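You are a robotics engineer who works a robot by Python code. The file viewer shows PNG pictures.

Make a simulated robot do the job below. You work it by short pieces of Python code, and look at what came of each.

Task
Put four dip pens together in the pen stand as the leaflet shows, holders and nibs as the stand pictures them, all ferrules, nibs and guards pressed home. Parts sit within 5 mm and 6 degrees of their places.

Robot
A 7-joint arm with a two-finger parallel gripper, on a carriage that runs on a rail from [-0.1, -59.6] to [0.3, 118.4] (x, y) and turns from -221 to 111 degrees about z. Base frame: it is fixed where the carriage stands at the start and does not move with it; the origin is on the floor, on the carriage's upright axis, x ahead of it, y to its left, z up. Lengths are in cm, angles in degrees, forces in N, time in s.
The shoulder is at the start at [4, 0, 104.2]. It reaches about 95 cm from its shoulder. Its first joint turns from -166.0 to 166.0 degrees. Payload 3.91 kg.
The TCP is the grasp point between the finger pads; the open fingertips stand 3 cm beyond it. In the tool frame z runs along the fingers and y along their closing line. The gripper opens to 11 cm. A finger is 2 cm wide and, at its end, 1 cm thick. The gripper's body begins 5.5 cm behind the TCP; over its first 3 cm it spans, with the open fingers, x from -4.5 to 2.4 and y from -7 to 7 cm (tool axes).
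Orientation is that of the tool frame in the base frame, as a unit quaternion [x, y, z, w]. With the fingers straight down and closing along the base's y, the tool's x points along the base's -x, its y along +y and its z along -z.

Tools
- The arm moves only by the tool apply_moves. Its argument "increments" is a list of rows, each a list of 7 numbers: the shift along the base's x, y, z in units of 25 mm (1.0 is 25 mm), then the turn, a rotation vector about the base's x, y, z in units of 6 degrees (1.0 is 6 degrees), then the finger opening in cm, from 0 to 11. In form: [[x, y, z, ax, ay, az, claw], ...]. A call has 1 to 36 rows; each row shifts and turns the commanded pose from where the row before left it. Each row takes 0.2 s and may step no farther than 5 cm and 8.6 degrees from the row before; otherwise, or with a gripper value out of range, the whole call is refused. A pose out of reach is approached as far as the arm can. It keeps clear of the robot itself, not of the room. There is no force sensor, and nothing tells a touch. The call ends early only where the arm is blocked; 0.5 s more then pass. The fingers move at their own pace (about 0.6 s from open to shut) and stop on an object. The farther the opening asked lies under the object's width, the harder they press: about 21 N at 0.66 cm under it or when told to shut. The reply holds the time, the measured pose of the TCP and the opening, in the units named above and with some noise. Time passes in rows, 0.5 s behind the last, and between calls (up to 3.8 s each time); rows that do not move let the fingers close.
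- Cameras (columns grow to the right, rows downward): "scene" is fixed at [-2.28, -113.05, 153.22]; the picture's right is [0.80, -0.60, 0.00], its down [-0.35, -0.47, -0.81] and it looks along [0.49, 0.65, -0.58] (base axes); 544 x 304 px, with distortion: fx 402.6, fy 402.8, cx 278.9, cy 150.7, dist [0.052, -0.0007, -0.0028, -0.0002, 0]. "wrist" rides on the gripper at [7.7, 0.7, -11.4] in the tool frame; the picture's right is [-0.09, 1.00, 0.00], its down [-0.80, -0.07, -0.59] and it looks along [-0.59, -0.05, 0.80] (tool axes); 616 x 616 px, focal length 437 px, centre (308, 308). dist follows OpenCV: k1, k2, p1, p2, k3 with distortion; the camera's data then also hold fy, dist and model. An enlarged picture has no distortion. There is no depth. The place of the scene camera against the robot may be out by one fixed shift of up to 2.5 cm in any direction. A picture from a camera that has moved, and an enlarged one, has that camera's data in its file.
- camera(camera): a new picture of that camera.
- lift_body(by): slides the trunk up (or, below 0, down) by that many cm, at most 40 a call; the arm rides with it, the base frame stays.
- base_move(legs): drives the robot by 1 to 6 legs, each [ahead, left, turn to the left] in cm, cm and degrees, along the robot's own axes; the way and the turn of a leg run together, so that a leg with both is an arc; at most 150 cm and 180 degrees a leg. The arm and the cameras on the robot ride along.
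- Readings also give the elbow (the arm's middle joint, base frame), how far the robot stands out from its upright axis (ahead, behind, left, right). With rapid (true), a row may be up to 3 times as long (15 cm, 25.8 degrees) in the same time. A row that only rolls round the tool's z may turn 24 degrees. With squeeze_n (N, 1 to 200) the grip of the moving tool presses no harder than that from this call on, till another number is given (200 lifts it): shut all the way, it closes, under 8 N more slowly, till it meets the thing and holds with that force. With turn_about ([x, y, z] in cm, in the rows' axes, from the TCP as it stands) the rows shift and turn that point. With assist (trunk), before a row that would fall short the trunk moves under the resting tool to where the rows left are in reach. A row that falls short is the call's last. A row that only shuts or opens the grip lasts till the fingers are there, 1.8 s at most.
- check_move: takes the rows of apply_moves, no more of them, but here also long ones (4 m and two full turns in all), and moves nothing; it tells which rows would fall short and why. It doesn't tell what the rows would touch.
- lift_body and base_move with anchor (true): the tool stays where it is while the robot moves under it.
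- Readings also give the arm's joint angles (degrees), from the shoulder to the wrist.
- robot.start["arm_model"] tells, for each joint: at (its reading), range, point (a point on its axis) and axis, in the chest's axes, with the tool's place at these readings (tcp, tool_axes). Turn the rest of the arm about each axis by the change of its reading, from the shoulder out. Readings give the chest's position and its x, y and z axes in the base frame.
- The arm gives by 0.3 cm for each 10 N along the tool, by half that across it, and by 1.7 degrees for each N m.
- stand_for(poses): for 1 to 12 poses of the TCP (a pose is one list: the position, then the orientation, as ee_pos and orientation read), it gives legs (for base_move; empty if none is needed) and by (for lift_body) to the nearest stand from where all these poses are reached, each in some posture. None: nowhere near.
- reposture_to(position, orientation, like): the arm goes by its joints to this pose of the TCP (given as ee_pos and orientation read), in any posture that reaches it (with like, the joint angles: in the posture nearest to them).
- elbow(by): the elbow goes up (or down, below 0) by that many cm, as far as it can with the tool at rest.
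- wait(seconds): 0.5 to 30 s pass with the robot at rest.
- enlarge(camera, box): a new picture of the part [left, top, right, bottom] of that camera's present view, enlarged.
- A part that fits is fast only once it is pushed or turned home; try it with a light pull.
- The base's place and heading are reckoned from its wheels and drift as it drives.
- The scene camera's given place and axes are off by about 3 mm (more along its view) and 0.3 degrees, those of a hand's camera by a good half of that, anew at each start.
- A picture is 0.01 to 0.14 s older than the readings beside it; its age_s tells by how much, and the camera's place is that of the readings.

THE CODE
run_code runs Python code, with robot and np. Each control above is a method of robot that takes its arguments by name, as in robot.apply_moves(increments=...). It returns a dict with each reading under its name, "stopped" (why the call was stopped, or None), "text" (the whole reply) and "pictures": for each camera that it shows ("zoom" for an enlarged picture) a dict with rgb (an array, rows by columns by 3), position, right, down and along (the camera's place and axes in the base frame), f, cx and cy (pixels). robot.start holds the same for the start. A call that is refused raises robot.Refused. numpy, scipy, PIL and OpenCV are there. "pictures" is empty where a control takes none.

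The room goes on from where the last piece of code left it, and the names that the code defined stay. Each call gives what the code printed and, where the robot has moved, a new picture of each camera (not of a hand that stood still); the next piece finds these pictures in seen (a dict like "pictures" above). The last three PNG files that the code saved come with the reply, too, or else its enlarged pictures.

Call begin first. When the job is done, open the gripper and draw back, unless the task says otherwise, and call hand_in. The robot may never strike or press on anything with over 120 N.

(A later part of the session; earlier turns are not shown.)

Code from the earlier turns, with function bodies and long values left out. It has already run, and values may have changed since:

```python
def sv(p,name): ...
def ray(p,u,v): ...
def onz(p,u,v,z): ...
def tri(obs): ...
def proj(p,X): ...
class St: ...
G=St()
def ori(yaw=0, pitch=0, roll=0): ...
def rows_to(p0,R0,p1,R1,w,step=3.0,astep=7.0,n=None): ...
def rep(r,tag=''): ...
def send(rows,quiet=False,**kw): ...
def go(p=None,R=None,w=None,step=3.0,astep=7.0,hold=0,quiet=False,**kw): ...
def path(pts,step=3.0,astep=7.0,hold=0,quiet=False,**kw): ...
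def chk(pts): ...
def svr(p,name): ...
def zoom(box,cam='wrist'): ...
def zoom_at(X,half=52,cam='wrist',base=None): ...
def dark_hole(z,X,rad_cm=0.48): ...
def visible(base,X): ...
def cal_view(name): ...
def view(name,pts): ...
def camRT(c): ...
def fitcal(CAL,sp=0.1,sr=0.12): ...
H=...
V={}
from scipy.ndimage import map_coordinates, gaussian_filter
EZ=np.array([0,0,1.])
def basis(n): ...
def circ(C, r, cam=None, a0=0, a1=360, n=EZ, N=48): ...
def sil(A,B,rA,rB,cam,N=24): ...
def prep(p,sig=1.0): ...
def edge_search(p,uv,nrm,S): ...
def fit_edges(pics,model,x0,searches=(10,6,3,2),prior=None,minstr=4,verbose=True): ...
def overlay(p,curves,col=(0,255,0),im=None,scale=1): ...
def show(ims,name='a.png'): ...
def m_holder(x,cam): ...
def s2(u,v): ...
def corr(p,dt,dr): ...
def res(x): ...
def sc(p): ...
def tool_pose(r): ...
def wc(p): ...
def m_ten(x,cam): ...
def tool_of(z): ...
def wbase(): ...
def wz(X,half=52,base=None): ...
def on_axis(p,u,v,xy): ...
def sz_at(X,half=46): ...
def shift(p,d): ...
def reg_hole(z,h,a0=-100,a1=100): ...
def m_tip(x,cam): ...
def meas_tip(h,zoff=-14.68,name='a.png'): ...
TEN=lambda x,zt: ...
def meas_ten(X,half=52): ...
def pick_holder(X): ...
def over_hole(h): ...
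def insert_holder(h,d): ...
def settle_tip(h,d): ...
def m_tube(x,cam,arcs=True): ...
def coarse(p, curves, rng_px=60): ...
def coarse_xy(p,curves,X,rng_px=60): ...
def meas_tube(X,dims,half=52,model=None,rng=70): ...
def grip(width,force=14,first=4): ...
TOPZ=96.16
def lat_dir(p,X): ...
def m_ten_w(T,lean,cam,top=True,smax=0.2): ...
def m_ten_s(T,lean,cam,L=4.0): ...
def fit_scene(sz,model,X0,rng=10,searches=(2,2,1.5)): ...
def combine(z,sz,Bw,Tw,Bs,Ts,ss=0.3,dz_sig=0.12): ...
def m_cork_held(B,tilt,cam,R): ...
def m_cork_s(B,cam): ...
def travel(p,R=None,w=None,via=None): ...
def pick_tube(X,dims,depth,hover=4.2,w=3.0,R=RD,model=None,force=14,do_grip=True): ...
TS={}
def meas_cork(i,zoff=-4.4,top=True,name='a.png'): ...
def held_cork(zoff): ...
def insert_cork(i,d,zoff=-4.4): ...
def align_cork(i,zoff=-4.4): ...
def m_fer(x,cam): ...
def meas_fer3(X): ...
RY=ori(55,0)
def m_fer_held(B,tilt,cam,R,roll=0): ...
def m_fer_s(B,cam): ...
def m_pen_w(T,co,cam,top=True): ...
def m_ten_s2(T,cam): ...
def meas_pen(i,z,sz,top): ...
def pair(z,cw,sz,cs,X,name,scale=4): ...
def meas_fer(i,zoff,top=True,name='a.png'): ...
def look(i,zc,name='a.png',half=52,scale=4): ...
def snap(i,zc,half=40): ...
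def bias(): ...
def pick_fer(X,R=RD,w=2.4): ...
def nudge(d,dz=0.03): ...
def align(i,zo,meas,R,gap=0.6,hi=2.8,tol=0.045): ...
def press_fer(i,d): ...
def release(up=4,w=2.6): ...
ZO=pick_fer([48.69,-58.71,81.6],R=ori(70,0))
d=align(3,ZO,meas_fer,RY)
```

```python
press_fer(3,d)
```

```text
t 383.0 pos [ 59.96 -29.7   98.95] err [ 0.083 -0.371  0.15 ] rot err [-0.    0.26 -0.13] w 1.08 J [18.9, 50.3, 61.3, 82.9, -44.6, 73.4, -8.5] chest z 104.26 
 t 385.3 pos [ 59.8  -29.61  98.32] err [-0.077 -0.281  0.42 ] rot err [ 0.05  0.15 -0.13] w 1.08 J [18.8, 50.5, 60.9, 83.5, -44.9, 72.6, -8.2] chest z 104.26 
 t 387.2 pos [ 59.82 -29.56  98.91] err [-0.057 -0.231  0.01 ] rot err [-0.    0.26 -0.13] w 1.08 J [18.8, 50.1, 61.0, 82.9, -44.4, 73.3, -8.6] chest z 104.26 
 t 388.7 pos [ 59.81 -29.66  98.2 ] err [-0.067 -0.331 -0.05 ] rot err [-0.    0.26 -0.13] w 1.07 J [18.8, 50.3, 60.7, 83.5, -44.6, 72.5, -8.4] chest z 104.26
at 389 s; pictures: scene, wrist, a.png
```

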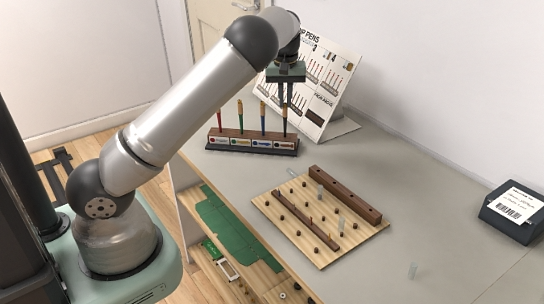

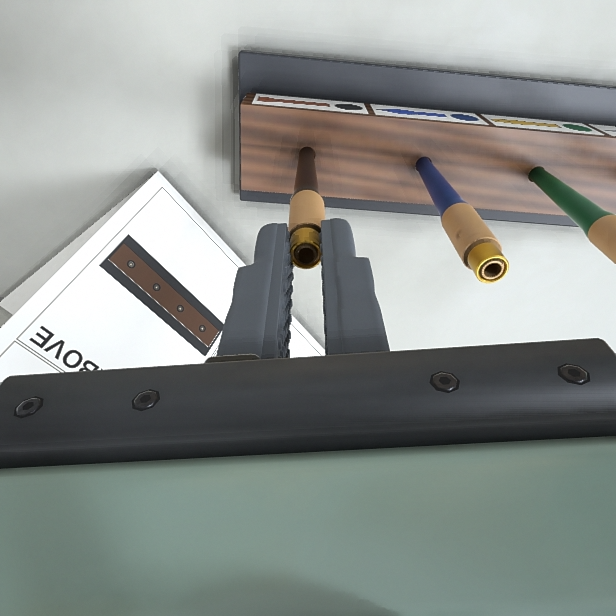

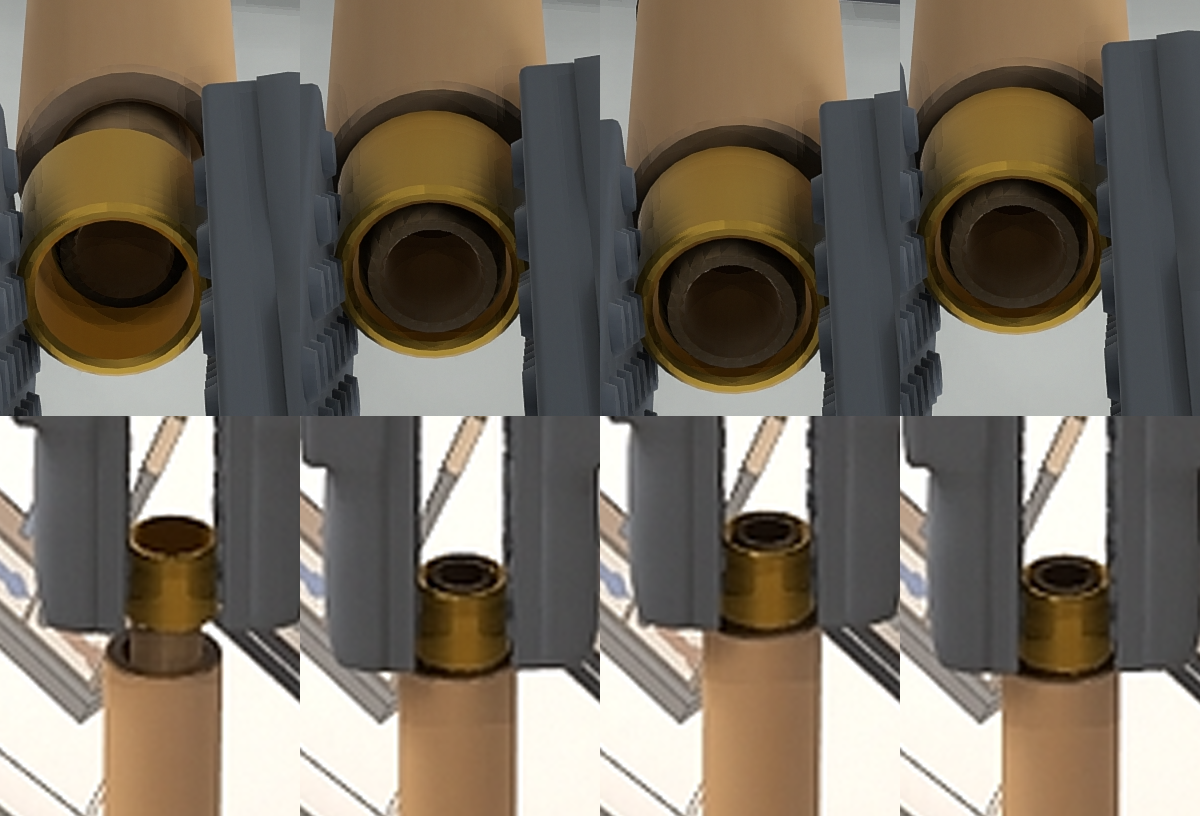

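```python
release()
XN=np.array([44.2,-54.45,83.0])
travel([XN[0]+0.2,XN[1]-3+0.3,90.5],ori(90,0),2.4)
zs=wz(XN); NS=zs
go([XN[0]+0.2,XN[1]+0.3,91],ori(45,0),quiet=True)
go([XN[0]+0.2,XN[1]+0.3,89.5],ori(0,0),hold=3)
zf=wz(XN); sz=sz_at(XN); u,v=proj(sz,XN).astype(int)
show([zs,zf]); show(overlay(sz,[],scale=2),'b.png')
```

```text
t 395.2 pos [ 44.5  -57.33  90.63] err [ 0.1  -0.18  0.13] rot err [-0.08  0.24 -0.24] w 2.38 J [71.0, 49.2, 73.8, 121.8, -58.4, 58.6, -54.2] chest z 104.28 
 t 399.1 pos [ 44.33 -54.38  89.62] err [-0.07 -0.23  0.12] rot err [0.11 0.11 0.11] w 2.38 J [57.1, 35.2, 56.1, 123.7, -43.3, 43.9, 27.6] chest z 104.29
at 399 s; pictures: scene, wrist, a.png, b.png
```

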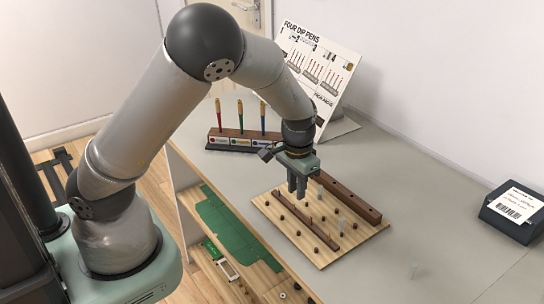

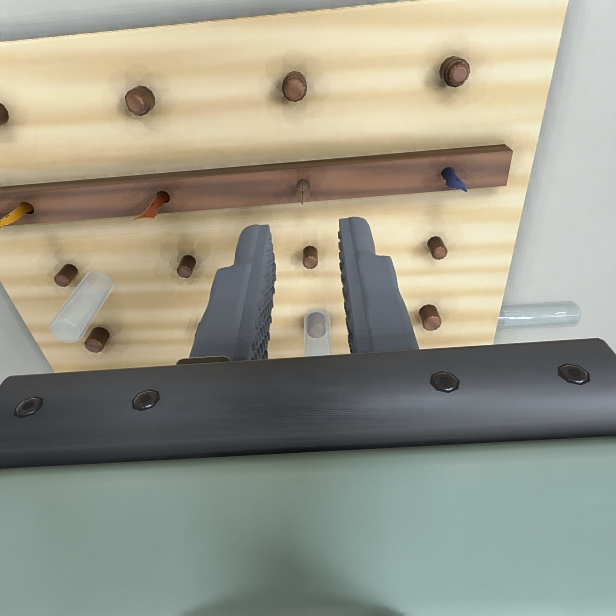

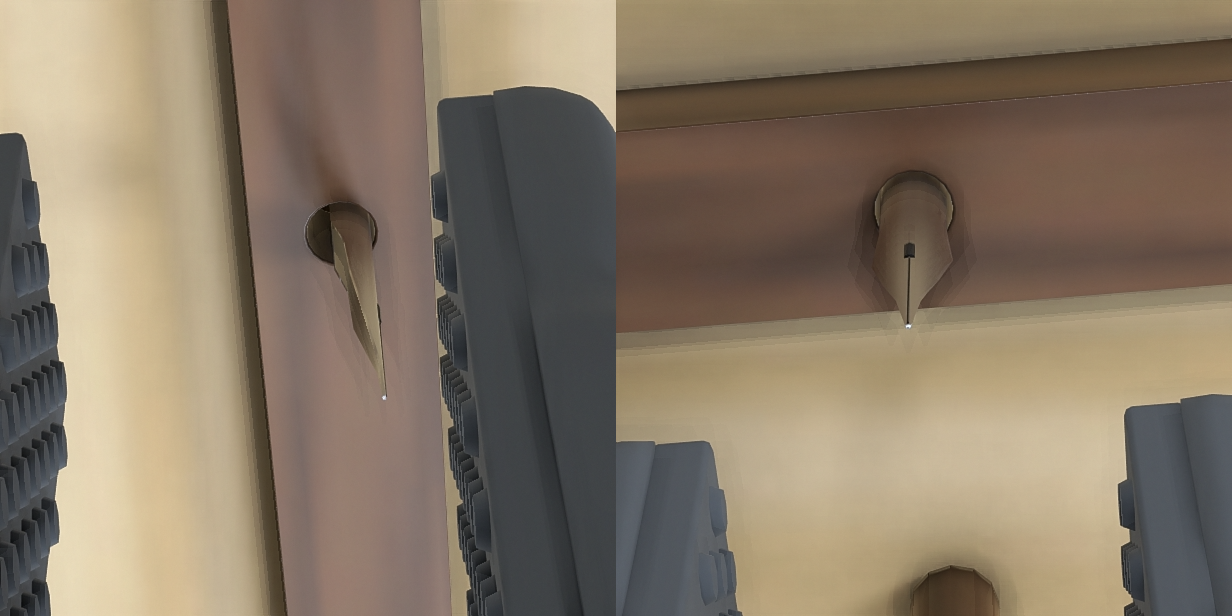

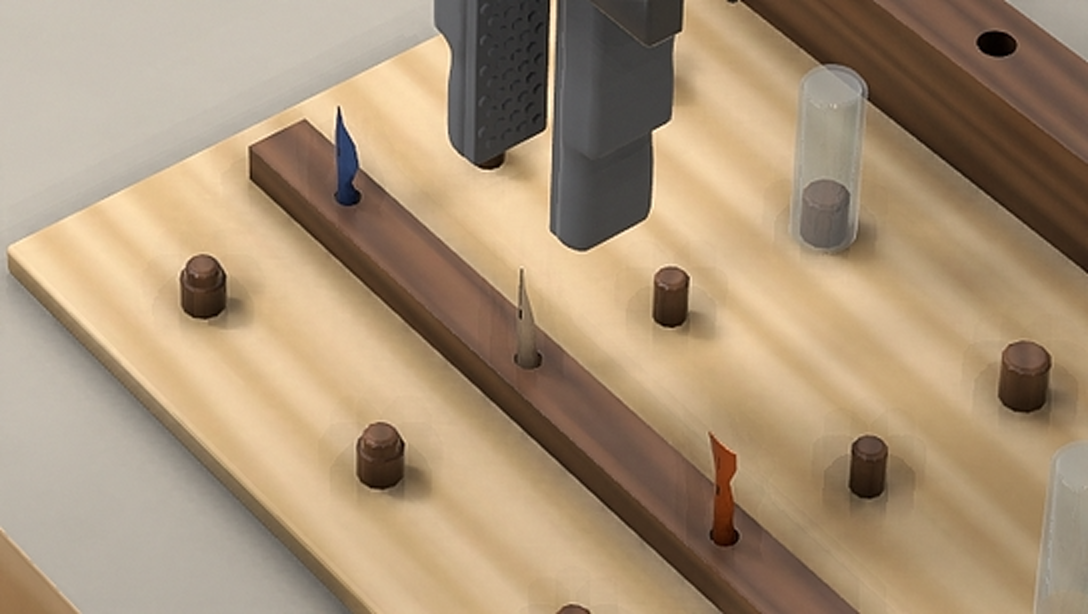

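```python
print('hole',tri([(zs,341,232),(zf,298,206),(sz,*s2(527,360))]),tri([(zs,341,232),(zf,298,206)]))
print('tip',tri([(zs,384,398),(zf,292,326),(sz,*s2(521,268))]),tri([(zs,384,398),(zf,292,326)]))
for nm,hv,tv in (('blue',(347,197),(338,105)),('silver',(527,360),(521,268)),('copper',(724,536),(722,443))):
    h=onz(sz,*s2(*hv),81.62); print(nm,h,on_axis(sz,*s2(*tv),h+[-0.24,0,0]))
x=fit_edges([zf],lambda x,c:[circ(np.r_[x[:2],81.62],x[2],c,-110,110,N=40)],np.r_[onz(zf,298,206,81.62)[:2],0.29],searches=(5,3,2))
show(overlay(zf,[circ(np.r_[x[:2],81.62],x[2],zf,-110,110,N=40)]))
tp,tR=tool_of(zf); print(tp)
```

```text
hole (array([ 43.814, -54.432,  81.673]), [0.038, 0.08, 0.051]) (array([ 43.814, -54.452,  81.791]), [0.046, 0.046])
tip (array([ 43.576, -54.441,  84.515]), [0.045, 0.087, 0.057]) (array([ 43.575, -54.456,  84.625]), [0.053, 0.053])
blue [ 43.836 -47.881  81.62 ] (array([ 43.605, -47.887,  84.473]), np.float64(0.010274681067954938))
silver [ 43.789 -54.423  81.62 ] (array([ 43.561, -54.433,  84.444]), np.float64(0.015355272889619962))
copper [ 43.785 -60.956  81.62 ] (array([ 43.567, -60.976,  84.45 ]), np.float64(0.028995601550890357))
fit [ 43.931 -54.442   0.303] med|r| 0.44 n 40/40
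[ 44.364 -54.359  89.722]
at 399 s; pictures: a.png
```

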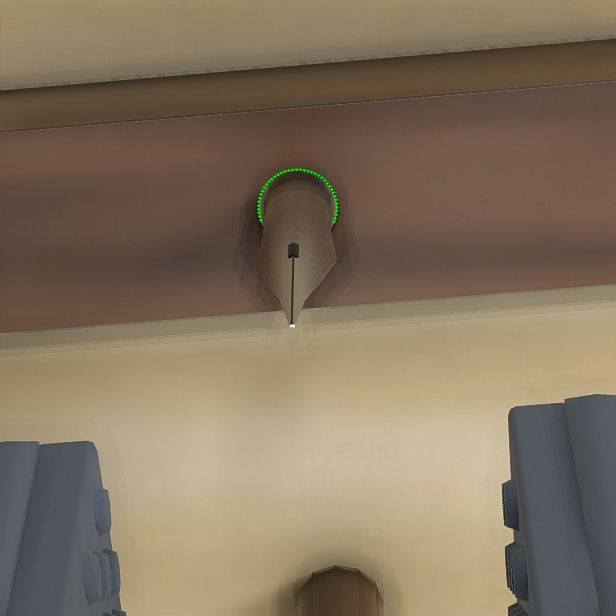

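```python
RAIL=81.65
def meas_rail(X):
    z=wz(np.array(X)+[0,0,1.0]); m=lambda P,c:[circ(P,0.303,c,-100,100,N=40)]
    X1=coarse_xy(z,m(np.array(X),z),np.array(X),36)
    x=fit_edges([z],lambda x,c:m(np.r_[x,RAIL],c),X1[:2],searches=(5,3,2))
    tp,tR=tool_of(z); P=np.r_[x,RAIL]
    return P,tp,overlay(z,m(P,z))
XN=np.array([43.81,-54.42,RAIL])
go([XN[0]+0.15,XN[1]+0.22,88.5],w=2.0,hold=2,quiet=True)
P,tp,im1=meas_rail(XN); d=P-tp; print(d)
go(G.p+[0.8*d[0],0.8*d[1],-0.6],quiet=True)
go([G.p[0],G.p[1],85.15],step=0.8,hold=3)
P,tp,im2=meas_rail(XN); d=P-tp; print(d)
show([im1,im2])
```

```text
fit [ 43.789 -54.414] med|r| 0.55 n 40/40
[ 0.017  0.011 -6.884]
 t 402.0 pos [ 43.92 -54.4   85.21] err [-0.054 -0.209  0.06 ] rot err [0.11 0.11 0.11] w 1.95 J [52.7, 38.9, 49.8, 125.3, -49.7, 38.8, 32.6] chest z 104.12 
fit [ 44.019 -54.311] med|r| 0.20 n 39/40
[ 0.074 -0.027 -3.616]
at 402 s; pictures: scene, wrist, a.png
```

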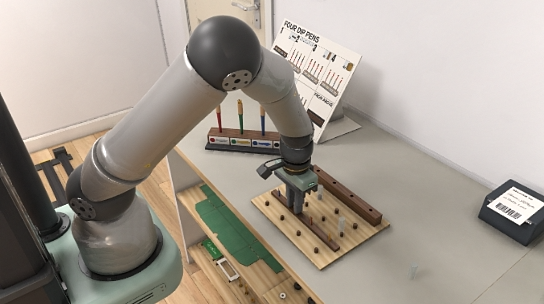

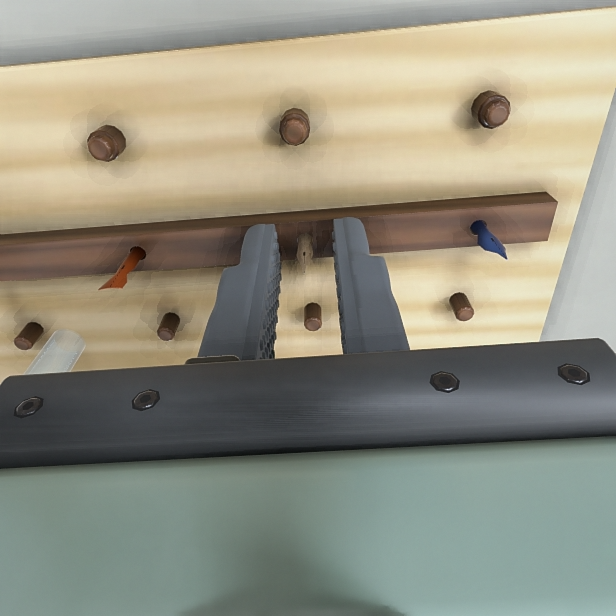

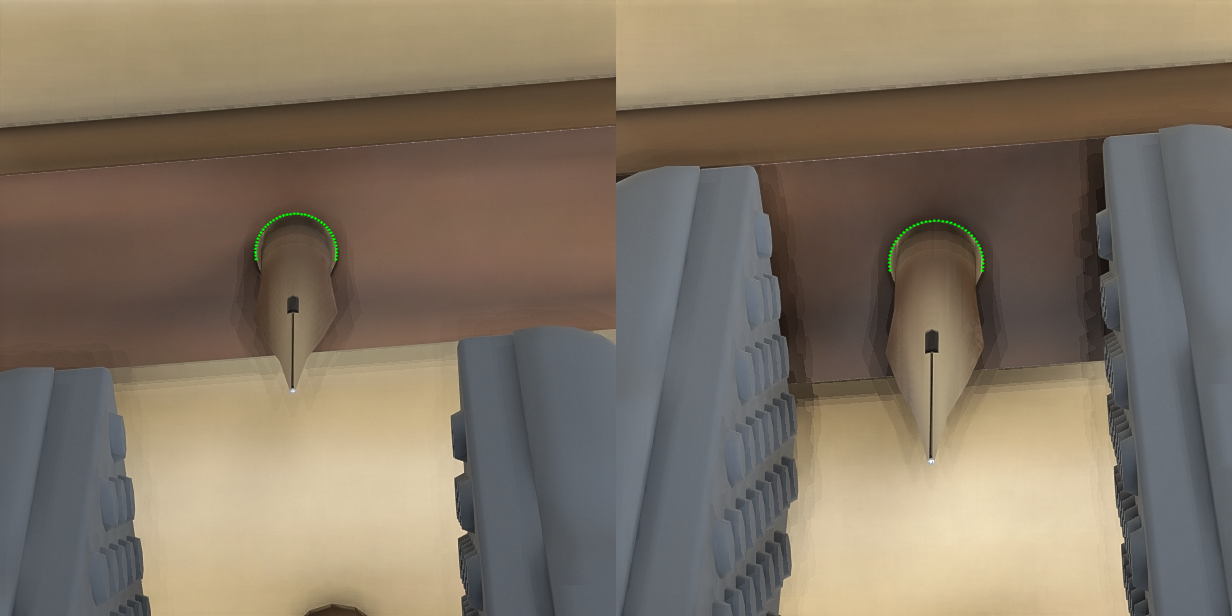

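```python
ims=[]
for w in (1.0,0.62,0.3):
    go(w=w,hold=3,squeeze_n=12); ims.append(overlay(wz(XN+[0,0,1]),[])[:,108:508])
show(ims)
```

```text
t 403.2 pos [ 43.92 -54.41  85.22] err [-0.054 -0.219  0.07 ] rot err [0.11 0.11 0.11] w 0.96 J [52.7, 38.8, 49.8, 125.3, -49.7, 38.8, 32.6] chest z 104.12 
 t 404.2 pos [ 43.92 -54.41  85.22] err [-0.054 -0.219  0.07 ] rot err [0.11 0.11 0.11] w 0.64 J [52.7, 38.8, 49.8, 125.3, -49.7, 38.8, 32.6] chest z 104.12 
 t 405.7 pos [ 43.92 -54.41  85.22] err [-0.054 -0.219  0.07 ] rot err [0.11 0.11 0.11] w 0.8 J [52.7, 38.8, 49.8, 125.3, -49.7, 38.8, 32.6] chest z 104.12
at 406 s; pictures: scene, wrist, a.png
```

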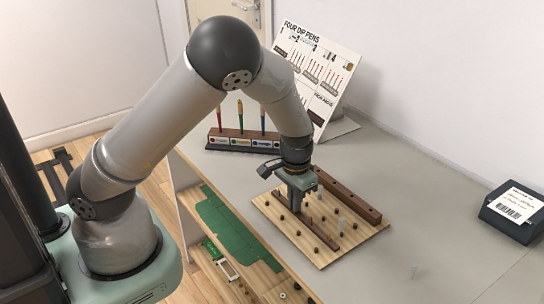

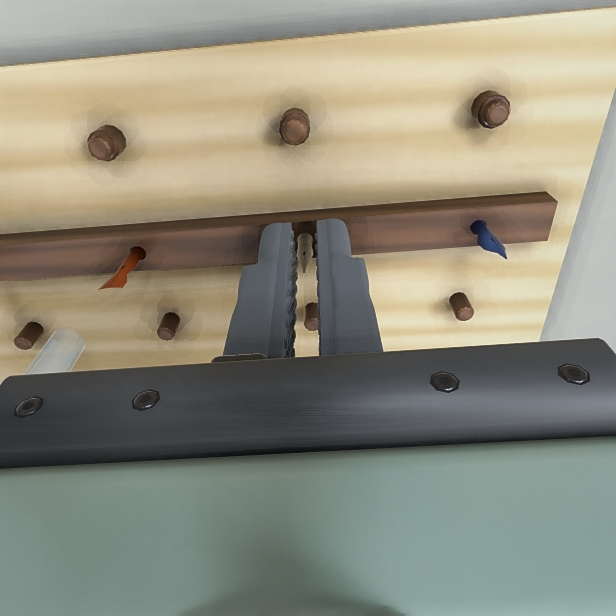

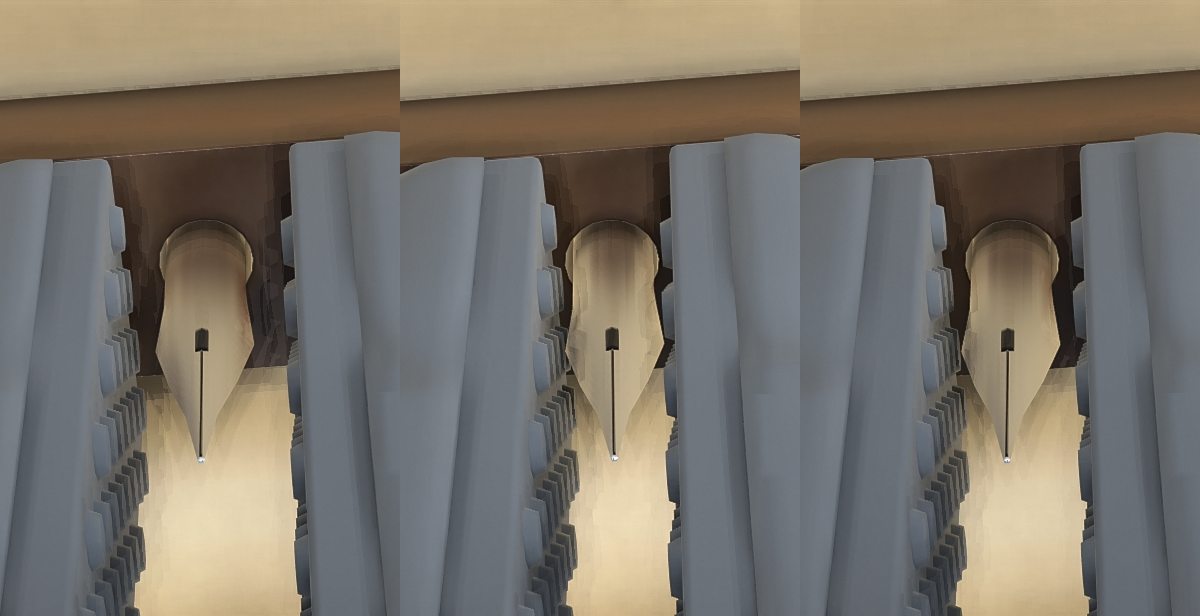

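```python
ims=[]
go(w=0.3,hold=5); print(G.last['text']); ims.append(overlay(wz(XN+[0,0,1]),[])[:,108:508])
show(ims)
```

```text
t 407.0 pos [ 43.92 -54.41  85.22] err [-0.054 -0.219  0.07 ] rot err [0.11 0.11 0.11] w 0.44 J [52.7, 38.8, 49.8, 125.3, -49.7, 38.8, 32.6] chest z 104.12 
clock: 407.0
ee_pos: [43.92, -54.41, 85.22]
orientation: [-0.001, 1.0, 0.001, -0.001]
gripper_width: 0.44
joint angles: [52.7, 38.8, 49.8, 125.3, -49.7, 38.8, 32.6]
elbow: [21.68, -64.91, 132.09]
joints allow a turn about the tool's z of: [240.0, -220.0]
trunk travel left (down, up): [-48.7, 10.3]
robot x, y, heading: [-0.1, -46.46, -0.0]
stands out: [50.0, 20.9, 186.0, 34.0]
chest position: [-0.13, -46.68, 104.12]
chest axes: [[1.0, 0.0, 0.0], [0.0, 1.0, 0.0], [0.0, 0.0, 1.0]]
at 407 s; pictures: scene, wrist, a.png
```

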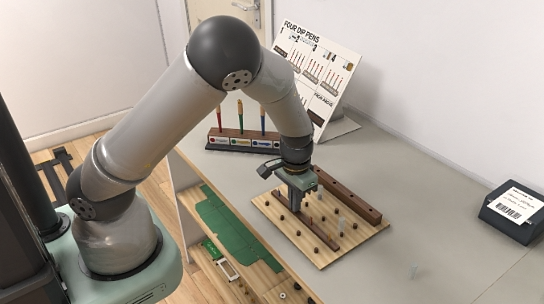

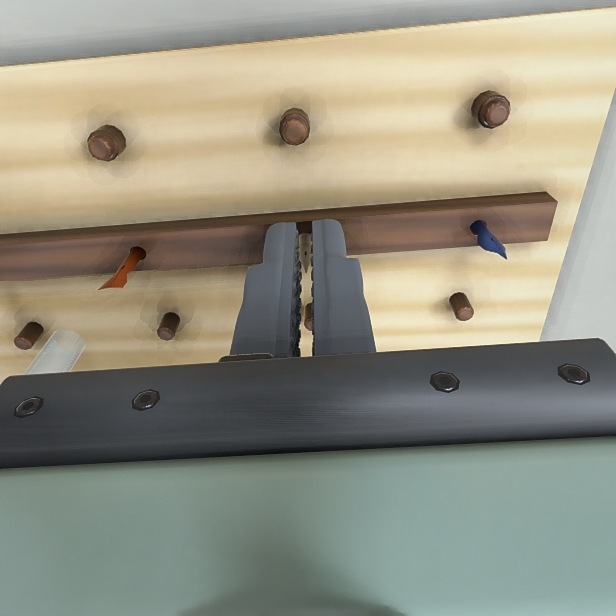

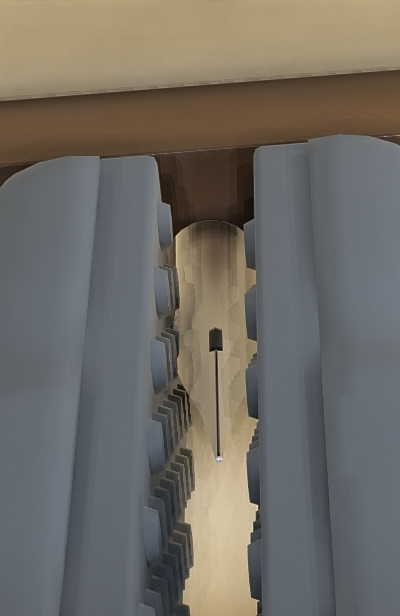

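```python
go(w=0.0,hold=8,squeeze_n=14)
z0=wz(XN+[0,0,1]); tp0,tR0=tool_of(z0)
go(G.p+[0,0,2.5],step=0.4,hold=3)
z1=wz(G.p+[0,0,-3.2]); sz=sz_at(G.p+[0,0,-3]); u,v=proj(sz,G.p+[0,0,-3.5]).astype(int)
show([overlay(z0,[])[:,108:508],overlay(z1,[])[:,108:508],overlay(sz,[],scale=4)[max(0,4*v-308):4*v+308,4*u-200:4*u+200]])
```

```text
t 409.0 pos [ 43.92 -54.41  85.22] err [-0.054 -0.219  0.07 ] rot err [0.11 0.11 0.11] w 0.45 J [52.7, 38.8, 49.8, 125.3, -49.7, 38.8, 32.6] chest z 104.12 
 t 411.1 pos [ 43.93 -54.37  87.79] err [-0.044 -0.179  0.14 ] rot err [0.11 0.11 0.11] w 0.45 J [55.3, 36.2, 53.3, 124.9, -45.5, 41.4, 29.3] chest z 104.12
at 411 s; pictures: scene, wrist, a.png
```

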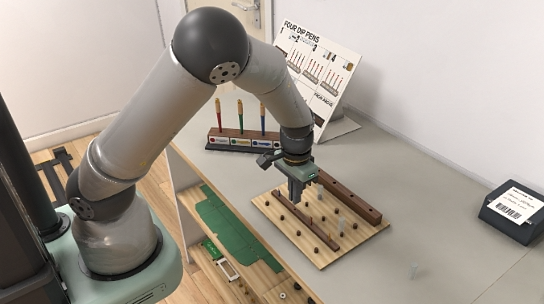

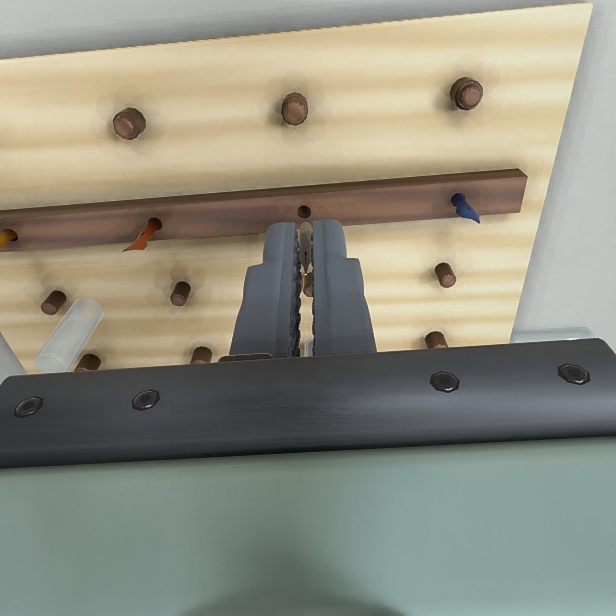

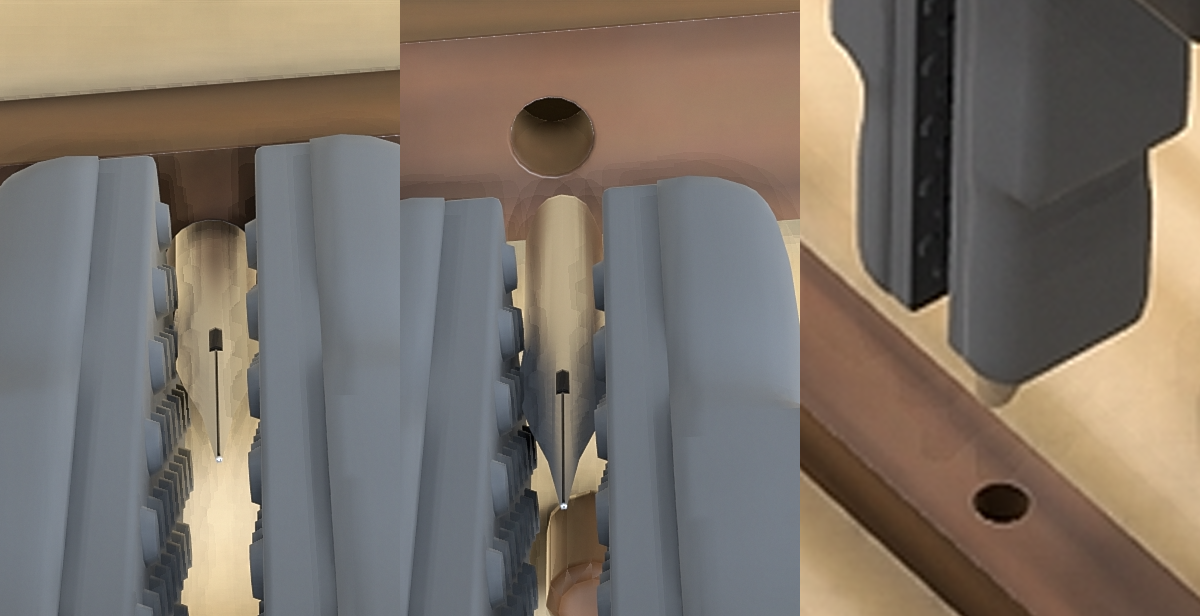

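```python
RN=ori(45,0)
tp1,tR1=tool_of(z1)
Pn=tR0.inv().apply(P-tp0); print('rail hole in tool',Pn)
# tip and lower end in the tool frame, axis taken as upright through the hole
A=tp1+tR1.apply(Pn)
print('tip',tR1.inv().apply(on_axis(z1,563-400+108,506,A+[-0.24,0,0])[0]-tp1),'end',tR1.inv().apply(on_axis(z1,563-400+108,195,A+[-0.25,0,0])[0]-tp1))
travel([H[0][0]+0.15,H[0][1]+0.25,TOPZ+4.6+2.6],RN)
z,sz=look(0,TOPZ+1.2)
```

```text
rail hole in tool [-0.078 -0.039  3.617]
tip [0.162 0.025 0.776] end [0.165 0.008 4.71 ]
 t 415.6 pos [ 45.32 -14.92 103.7 ] err [-0.148 -0.132  0.34 ] rot err [ 0.19 -0.17 -0.23] w 0.45 J [7.6, 39.6, 66.8, 94.7, -38.1, 71.4, 22.4] chest z 104.17
at 416 s; pictures: scene, wrist, a.png
```

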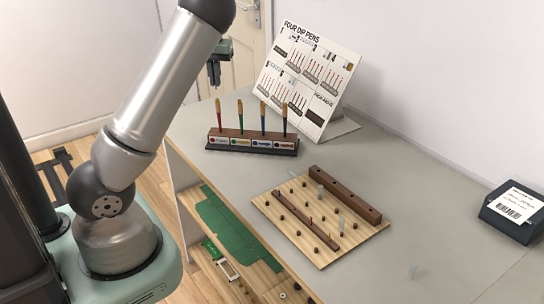

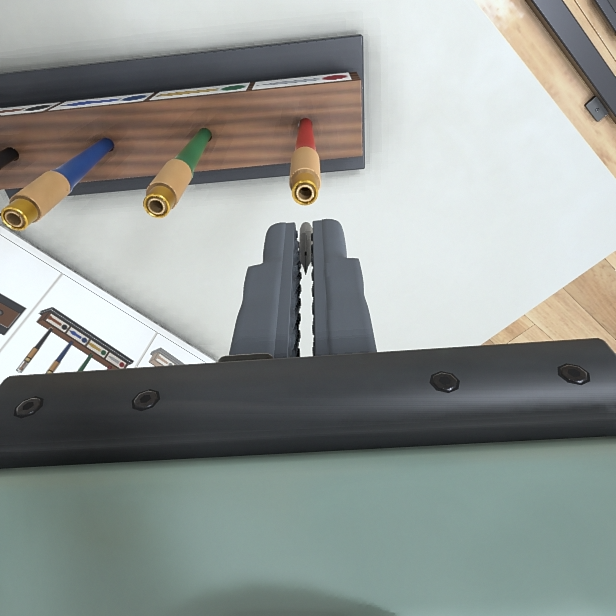

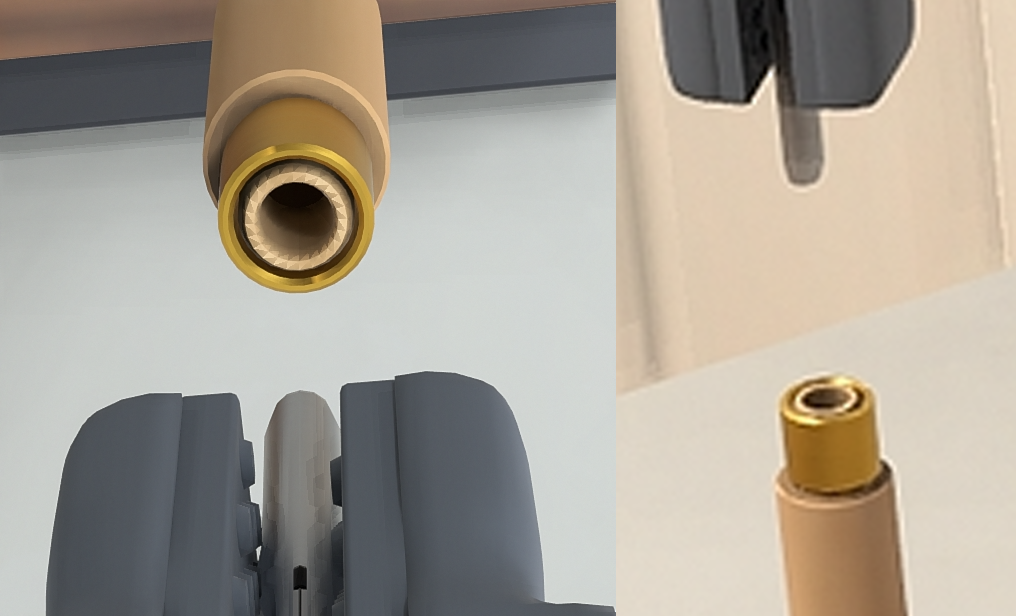

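```python
def m_pf_w(T,cam,top=True):
    cs=[circ(T-0.025*EZ,0.478,cam,-75,75,N=30),circ(T-0.04*EZ,0.6,cam,-75,75,N=24),circ(T-1.0*EZ,0.6,cam,-60,60,N=20)]
    if top: cs+=[circ(T-0.025*EZ,0.59,cam,110,250,N=24),circ(T-0.04*EZ,0.288,cam,-70,70,N=20)]
    return cs
def m_pf_s(T,cam):
    return sil(T-0.9*EZ,T-0.1*EZ,0.6,0.6,cam,N=10)+[circ(T-0.02*EZ,0.59,cam,110,250,N=20),circ(T-1.0*EZ,0.6,cam,-60,60,N=12),circ(T-0.03*EZ,0.3,cam,0,360,N=16)]
def m_nib_w(B,cam):
    return [circ(B,0.25,cam,-32,32,N=14)]+sil(B+0.35*EZ,B+0.8*EZ,0.25,0.25,cam,N=8)
def m_nib_s(B,cam):
    return [circ(B,0.25,cam,-40,40,N=10)]+sil(B+0.3*EZ,B+0.9*EZ,0.245,0.245,cam,N=10)
def meas_pf(i,z,sz,top):
    T0=np.array([H[i][0],H[i][1],TOPZ])
    T1=coarse_xy(z,m_pf_w(T0,z,top),T0,60)
    xt=fit_edges([z],lambda x,c:m_pf_w(np.r_[x,TOPZ],c,top),T1[:2],searches=(4,3,2),verbose=False)
    if top: TS[i]=fit_scene(sz,m_pf_s,T0,rng=6)
    Tw=np.r_[xt,TOPZ]; return Tw,m_pf_w(Tw,z,top),TS[i]
NIBT={}
def meas_nib(i,zoff,top=True,name='a.png'):
    T0=np.array([H[i][0],H[i][1],TOPZ])
    z=wz(T0+[0,0,0.8 if top else 0],half=52); sz=sz_at(T0+[0,0,0.5]); tp,tR=tool_of(z)
    if top:
        B0=tp+tR.apply([NIBT['x'],0.01,-zoff]); B0=coarse_xy(z,m_nib_w(B0,z),B0,16)
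        xb=fit_edges([z],lambda x,c:m_nib_w(np.r_[x,B0[2]],c),B0[:2],searches=(5,3,2),verbose=False)
        Bw=np.r_[xb,B0[2]]; NIBT['B']=tR.inv().apply(Bw-tp)
    else: Bw=tp+tR.apply(NIBT['B'])
    Tw,cw,Ts=meas_pf(i,z,sz,top)
    Bs=fit_scene(sz,m_nib_s,Ts+Bw-Tw,rng=4 if top else 2)
    print('held in tool',NIBT['B'])
    d=combine(z,sz,Bw,Tw,Bs,Ts)
    pair(z,cw+m_nib_w(Bw,z),sz,m_pf_s(Ts,sz)+m_nib_s(Bs,sz),T0,name)
    return d
NIBT['x']=Pn[0]; ZO=-4.65
d=meas_nib(0,ZO)
assert np.linalg.norm(d[:2])<0.6
go(G.p-[0.9*d[0],0.9*d[1],d[2]-0.7],step=1,hold=3,quiet=True)
d=meas_nib(0,ZO,top=False,name='b.png')
```

```text
held in tool [-0.057 -0.004  4.65 ]
wrist d [0.214 0.241 2.764] | scene lat 0.050 dz 2.949 | joint d [0.13  0.168 3.027] T [ 45.264 -15.022  96.161] chi 2.8
held in tool [-0.057 -0.004  4.65 ]
wrist d [0.096 0.006 0.343] | scene lat 0.048 dz 0.357 | joint d [ 0.068 -0.009  0.397] T [ 45.238 -15.044  96.159] chi 1.6
at 417 s; pictures: scene, wrist, a.png, b.png
```

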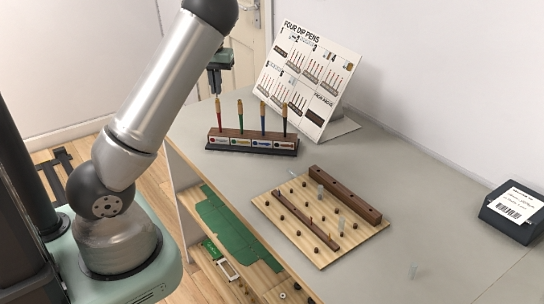

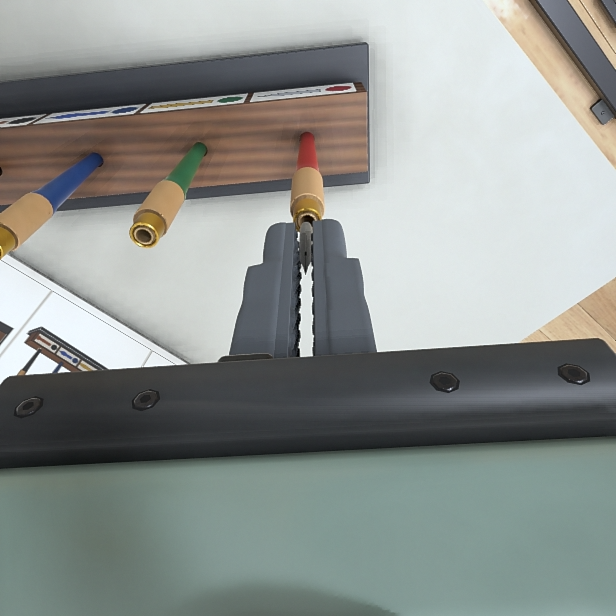

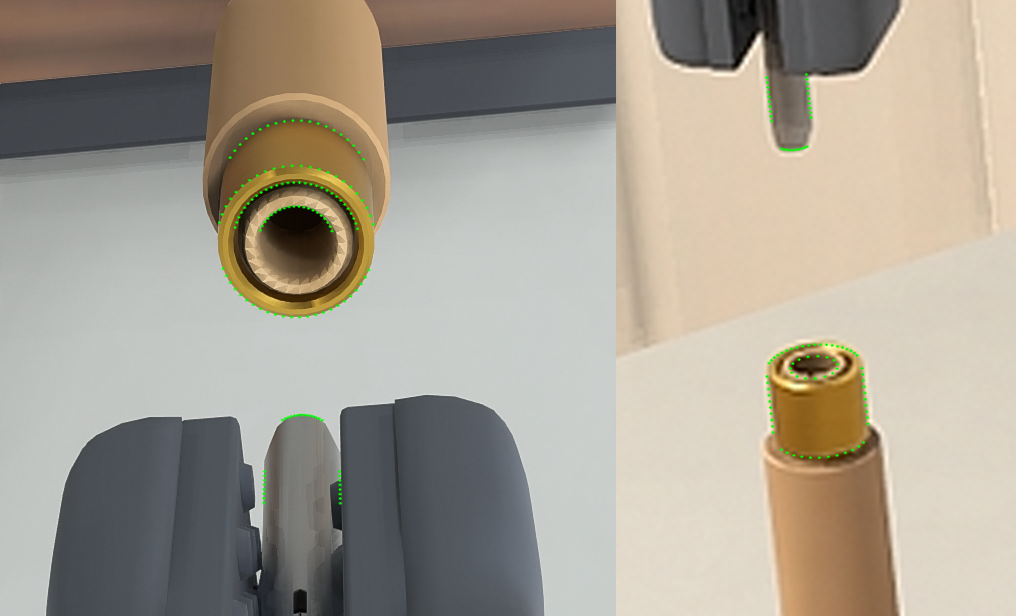

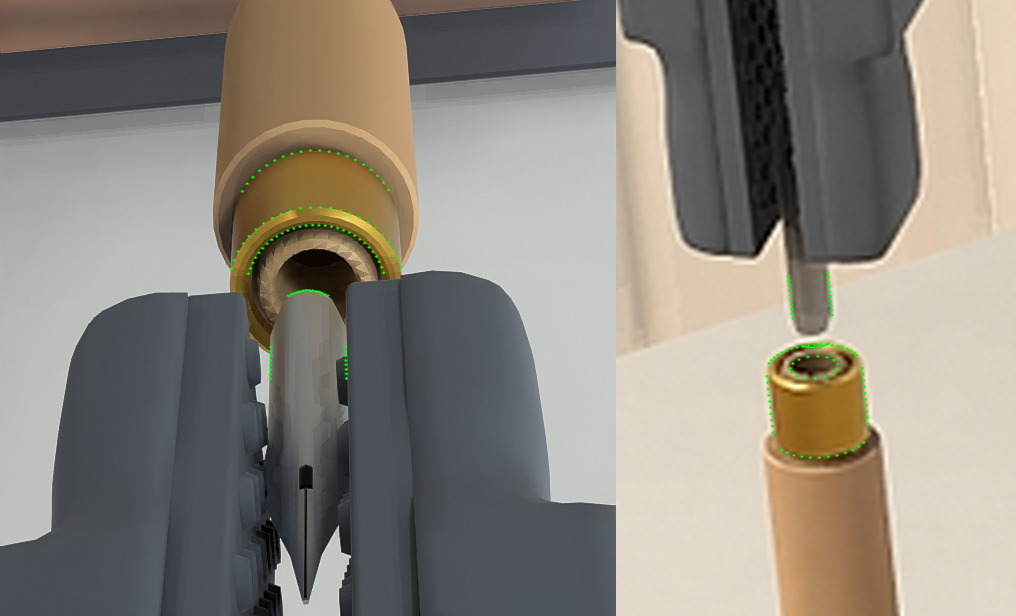

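```python
def nib_scene(sz,B0):
    # lateral place from the shank's sides, height from the dark-to-bright edge under its end
    l=lat_dir(sz,B0); g=prep(sz,0.7).mean(0)
    ms=lambda B,c:sil(B+0.4*EZ,B+0.9*EZ,0.245,0.245,c,N=10)
    def samp(P): uv=proj(sz,P); return map_coordinates(g,[uv[...,1],uv[...,0]],order=1)
    ts=np.arange(-0.25,0.251,0.01)
    sc_=[np.mean([samp(B0+(t+s*0.3)*l+h*EZ)-samp(B0+(t+s*0.18)*l+h*EZ) for s in(-1,1) for h in(0.4,0.55,0.7,0.85)]) for t in ts]
    B1=B0+ts[np.argmax(sc_)]*l
    x=fit_edges([sz],lambda x,c:ms(B1+x[0]*l,c),[0.],searches=(1.5,1.5),minstr=2,verbose=False); B1=B1+x[0]*l
    near=circ(B1,0.25,sz,-20,20,N=5); hs=np.arange(-0.3,0.301,0.01)
    e=np.array([np.mean(samp(near+(h-0.05)*EZ)-samp(near+(h+0.05)*EZ)) for h in hs])
    return B1+hs[np.argmax(e)]*EZ
def meas_nib(i,zoff,top=True,name='a.png'):
    T0=np.array([H[i][0],H[i][1],TOPZ])
    z=wz(T0+[0,0,0.8 if top else 0],half=52); sz=sz_at(T0+[0,0,0.5]); tp,tR=tool_of(z)
    if top:
        B0=tp+tR.apply([NIBT['x'],0.01,-zoff]); B0=coarse_xy(z,m_nib_w(B0,z),B0,16)
        xb=fit_edges([z],lambda x,c:m_nib_w(np.r_[x,B0[2]],c),B0[:2],searches=(5,3,2),verbose=False)
        Bw=np.r_[xb,B0[2]]; NIBT['B']=tR.inv().apply(Bw-tp)
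    else: Bw=tp+tR.apply(NIBT['B'])
    Tw,cw,Ts=meas_pf(i,z,sz,top)
    B0=Ts+Bw-Tw
    Bs=nib_scene(sz,B0)
    print('held in tool',NIBT['B'])
    d=combine(z,sz,Bw,Tw,Bs,Ts)
    pair(z,cw+m_nib_w(Bw,z),sz,m_pf_s(Ts,sz)+m_nib_s(Bs,sz),T0,name)
    return d
d=meas_nib(0,ZO,top=False,name='a.png')
if np.linalg.norm(d[:2])>0.04:
    nudge(d); d=meas_nib(0,ZO,top=False,name='b.png')
```

```text
Traceback (most recent call last):
  File "code75", line 29, in <module>
    d=meas_nib(0,ZO,top=False,name='a.png')
  File "code75", line 24, in meas_nib
    Bs=nib_scene(sz,B0)
  File "code75", line 8, in nib_scene
    sc_=[np.mean([samp(B0+(t+s*0.3)*l+h*EZ)-samp(B0+(t+s*0.18)*l+h*EZ) for s in(-1,1) for h in(0.4,0.55,0.7,0.85)]) for t in ts]
                  ~~~~^^^^^^^^^^^^^^^^^^^^^
  File "code75", line 6, in samp
    def samp(P): uv=proj(sz,P); return map_coordinates(g,[uv[...,1],uv[...,0]],order=1)
                                       ~~~~~~~~~~~~~~~^^^^^^^^^^^^^^^^^^^^^^^^^^^^^^^^^
RuntimeError: input and output rank must be > 0
at 417 s; pictures: 772_zoom.png, 773_zoom.png
```

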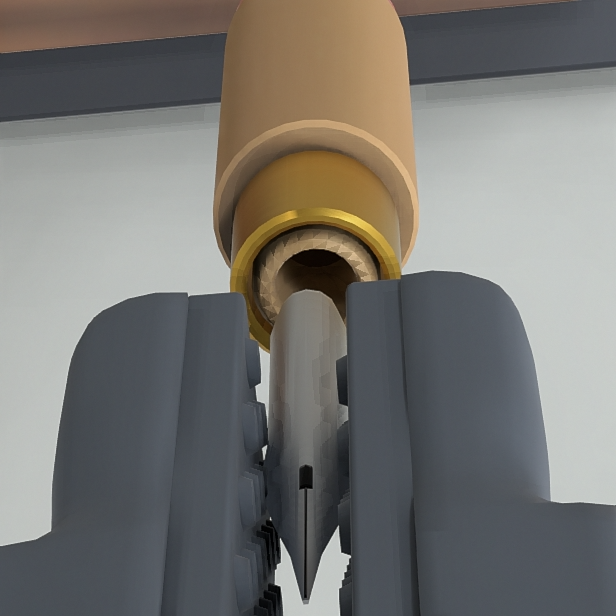

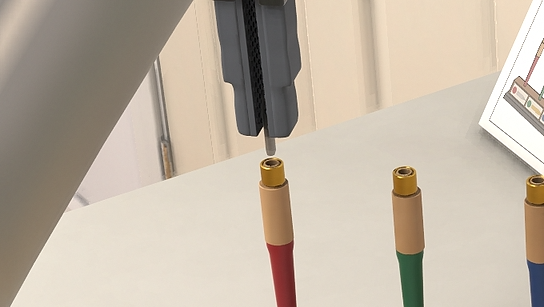

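```python
def nib_scene(sz,B0):
    l=lat_dir(sz,B0); g=prep(sz,0.7).mean(0)
    ms=lambda B,c:sil(B+0.4*EZ,B+0.9*EZ,0.245,0.245,c,N=10)
    def samp(P): uv=proj(sz,np.atleast_2d(P)); return map_coordinates(g,[uv[:,1],uv[:,0]],order=1)
    ts=np.arange(-0.25,0.251,0.01)
    sc_=[np.mean([samp(B0+(t+s*0.3)*l+h*EZ)-samp(B0+(t+s*0.18)*l+h*EZ) for s in(-1,1) for h in(0.4,0.55,0.7,0.85)]) for t in ts]
    B1=B0+ts[np.argmax(sc_)]*l
    x=fit_edges([sz],lambda x,c:ms(B1+x[0]*l,c),[0.],searches=(1.5,1.5),minstr=2,verbose=False); B1=B1+x[0]*l
    near=circ(B1,0.25,sz,-20,20,N=5); hs=np.arange(-0.3,0.301,0.01)
    e=np.array([np.mean(samp(near+(h-0.05)*EZ)-samp(near+(h+0.05)*EZ)) for h in hs])
    return B1+hs[np.argmax(e)]*EZ
d=meas_nib(0,ZO,top=False,name='a.png')
if np.linalg.norm(d[:2])>0.04:
    nudge(d); d=meas_nib(0,ZO,top=False,name='b.png')
```

```text
held in tool [-0.057 -0.004  4.65 ]
wrist d [0.096 0.007 0.343] | scene lat 0.048 dz 0.543 | joint d [ 0.012 -0.065  0.574] T [ 45.278 -14.992  96.147] chi 2.2
held in tool [-0.057 -0.004  4.65 ]
wrist d [0.085 0.005 0.351] | scene lat 0.037 dz 0.541 | joint d [ 0.004 -0.064  0.573] T [ 45.277 -14.991  96.145] chi 1.9
at 418 s; pictures: scene, wrist, a.png, b.png
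```

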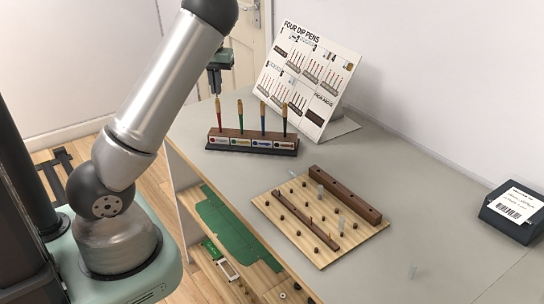

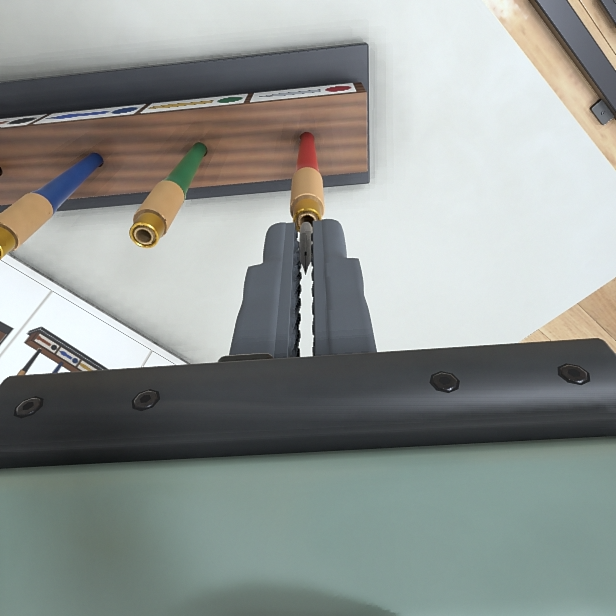

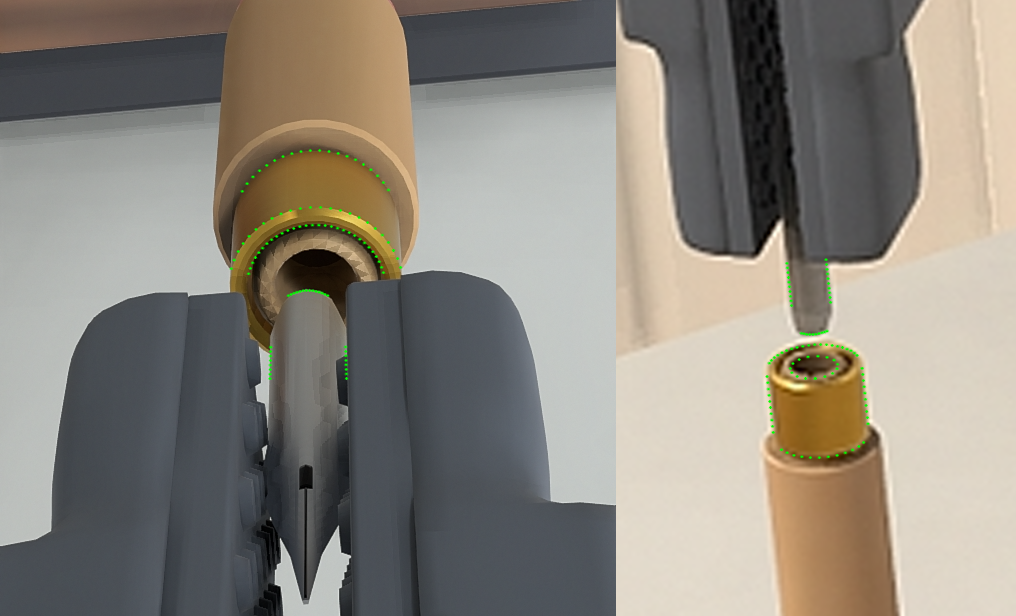

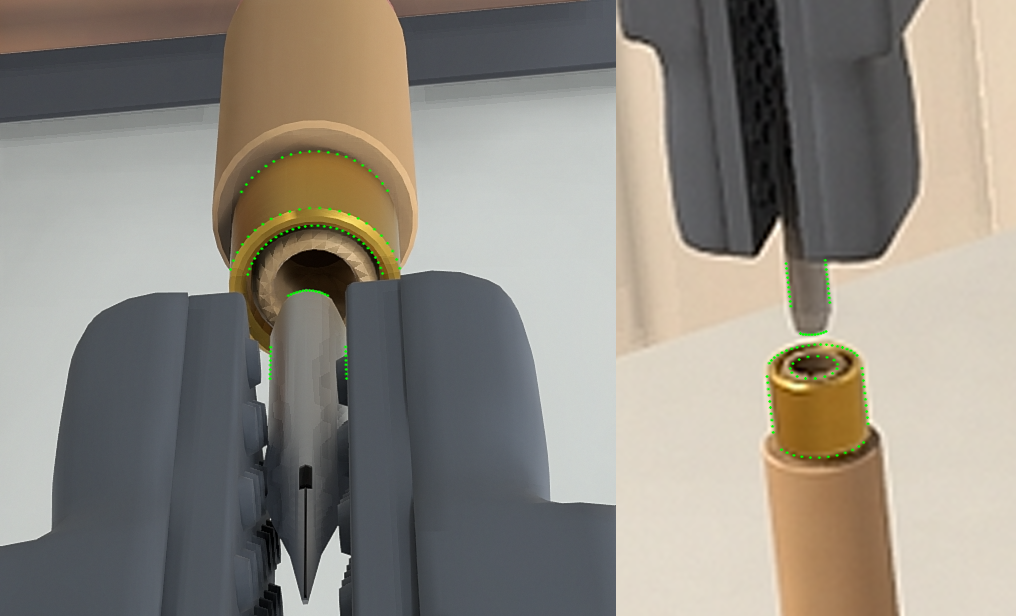

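```python
go(G.p+[0,0.04,-0.25],step=0.15,hold=2,quiet=True)
d=meas_nib(0,ZO,top=False,name='a.png')
assert np.linalg.norm(d[:2])<0.1
go(G.p+[0,0,-0.75],step=0.12,hold=2)
z,sz=look(0,TOPZ,'b.png')
```

```text
held in tool [-0.057 -0.004  4.65 ]
wrist d [-0.008  0.076  0.072] | scene lat -0.079 dz -0.028 | joint d [-0.001  0.097  0.016] T [ 45.213 -15.073  96.163] chi 4.6
 t 420.4 pos [ 45.15 -15.11 100.1 ] err [-0.197 -0.234  0.097] rot err [ 0.19 -0.17 -0.23] w 0.45 J [7.3, 41.9, 65.5, 97.9, -41.2, 67.6, 24.7] chest z 104.15
at 420 s; pictures: scene, wrist, a.png, b.png
```

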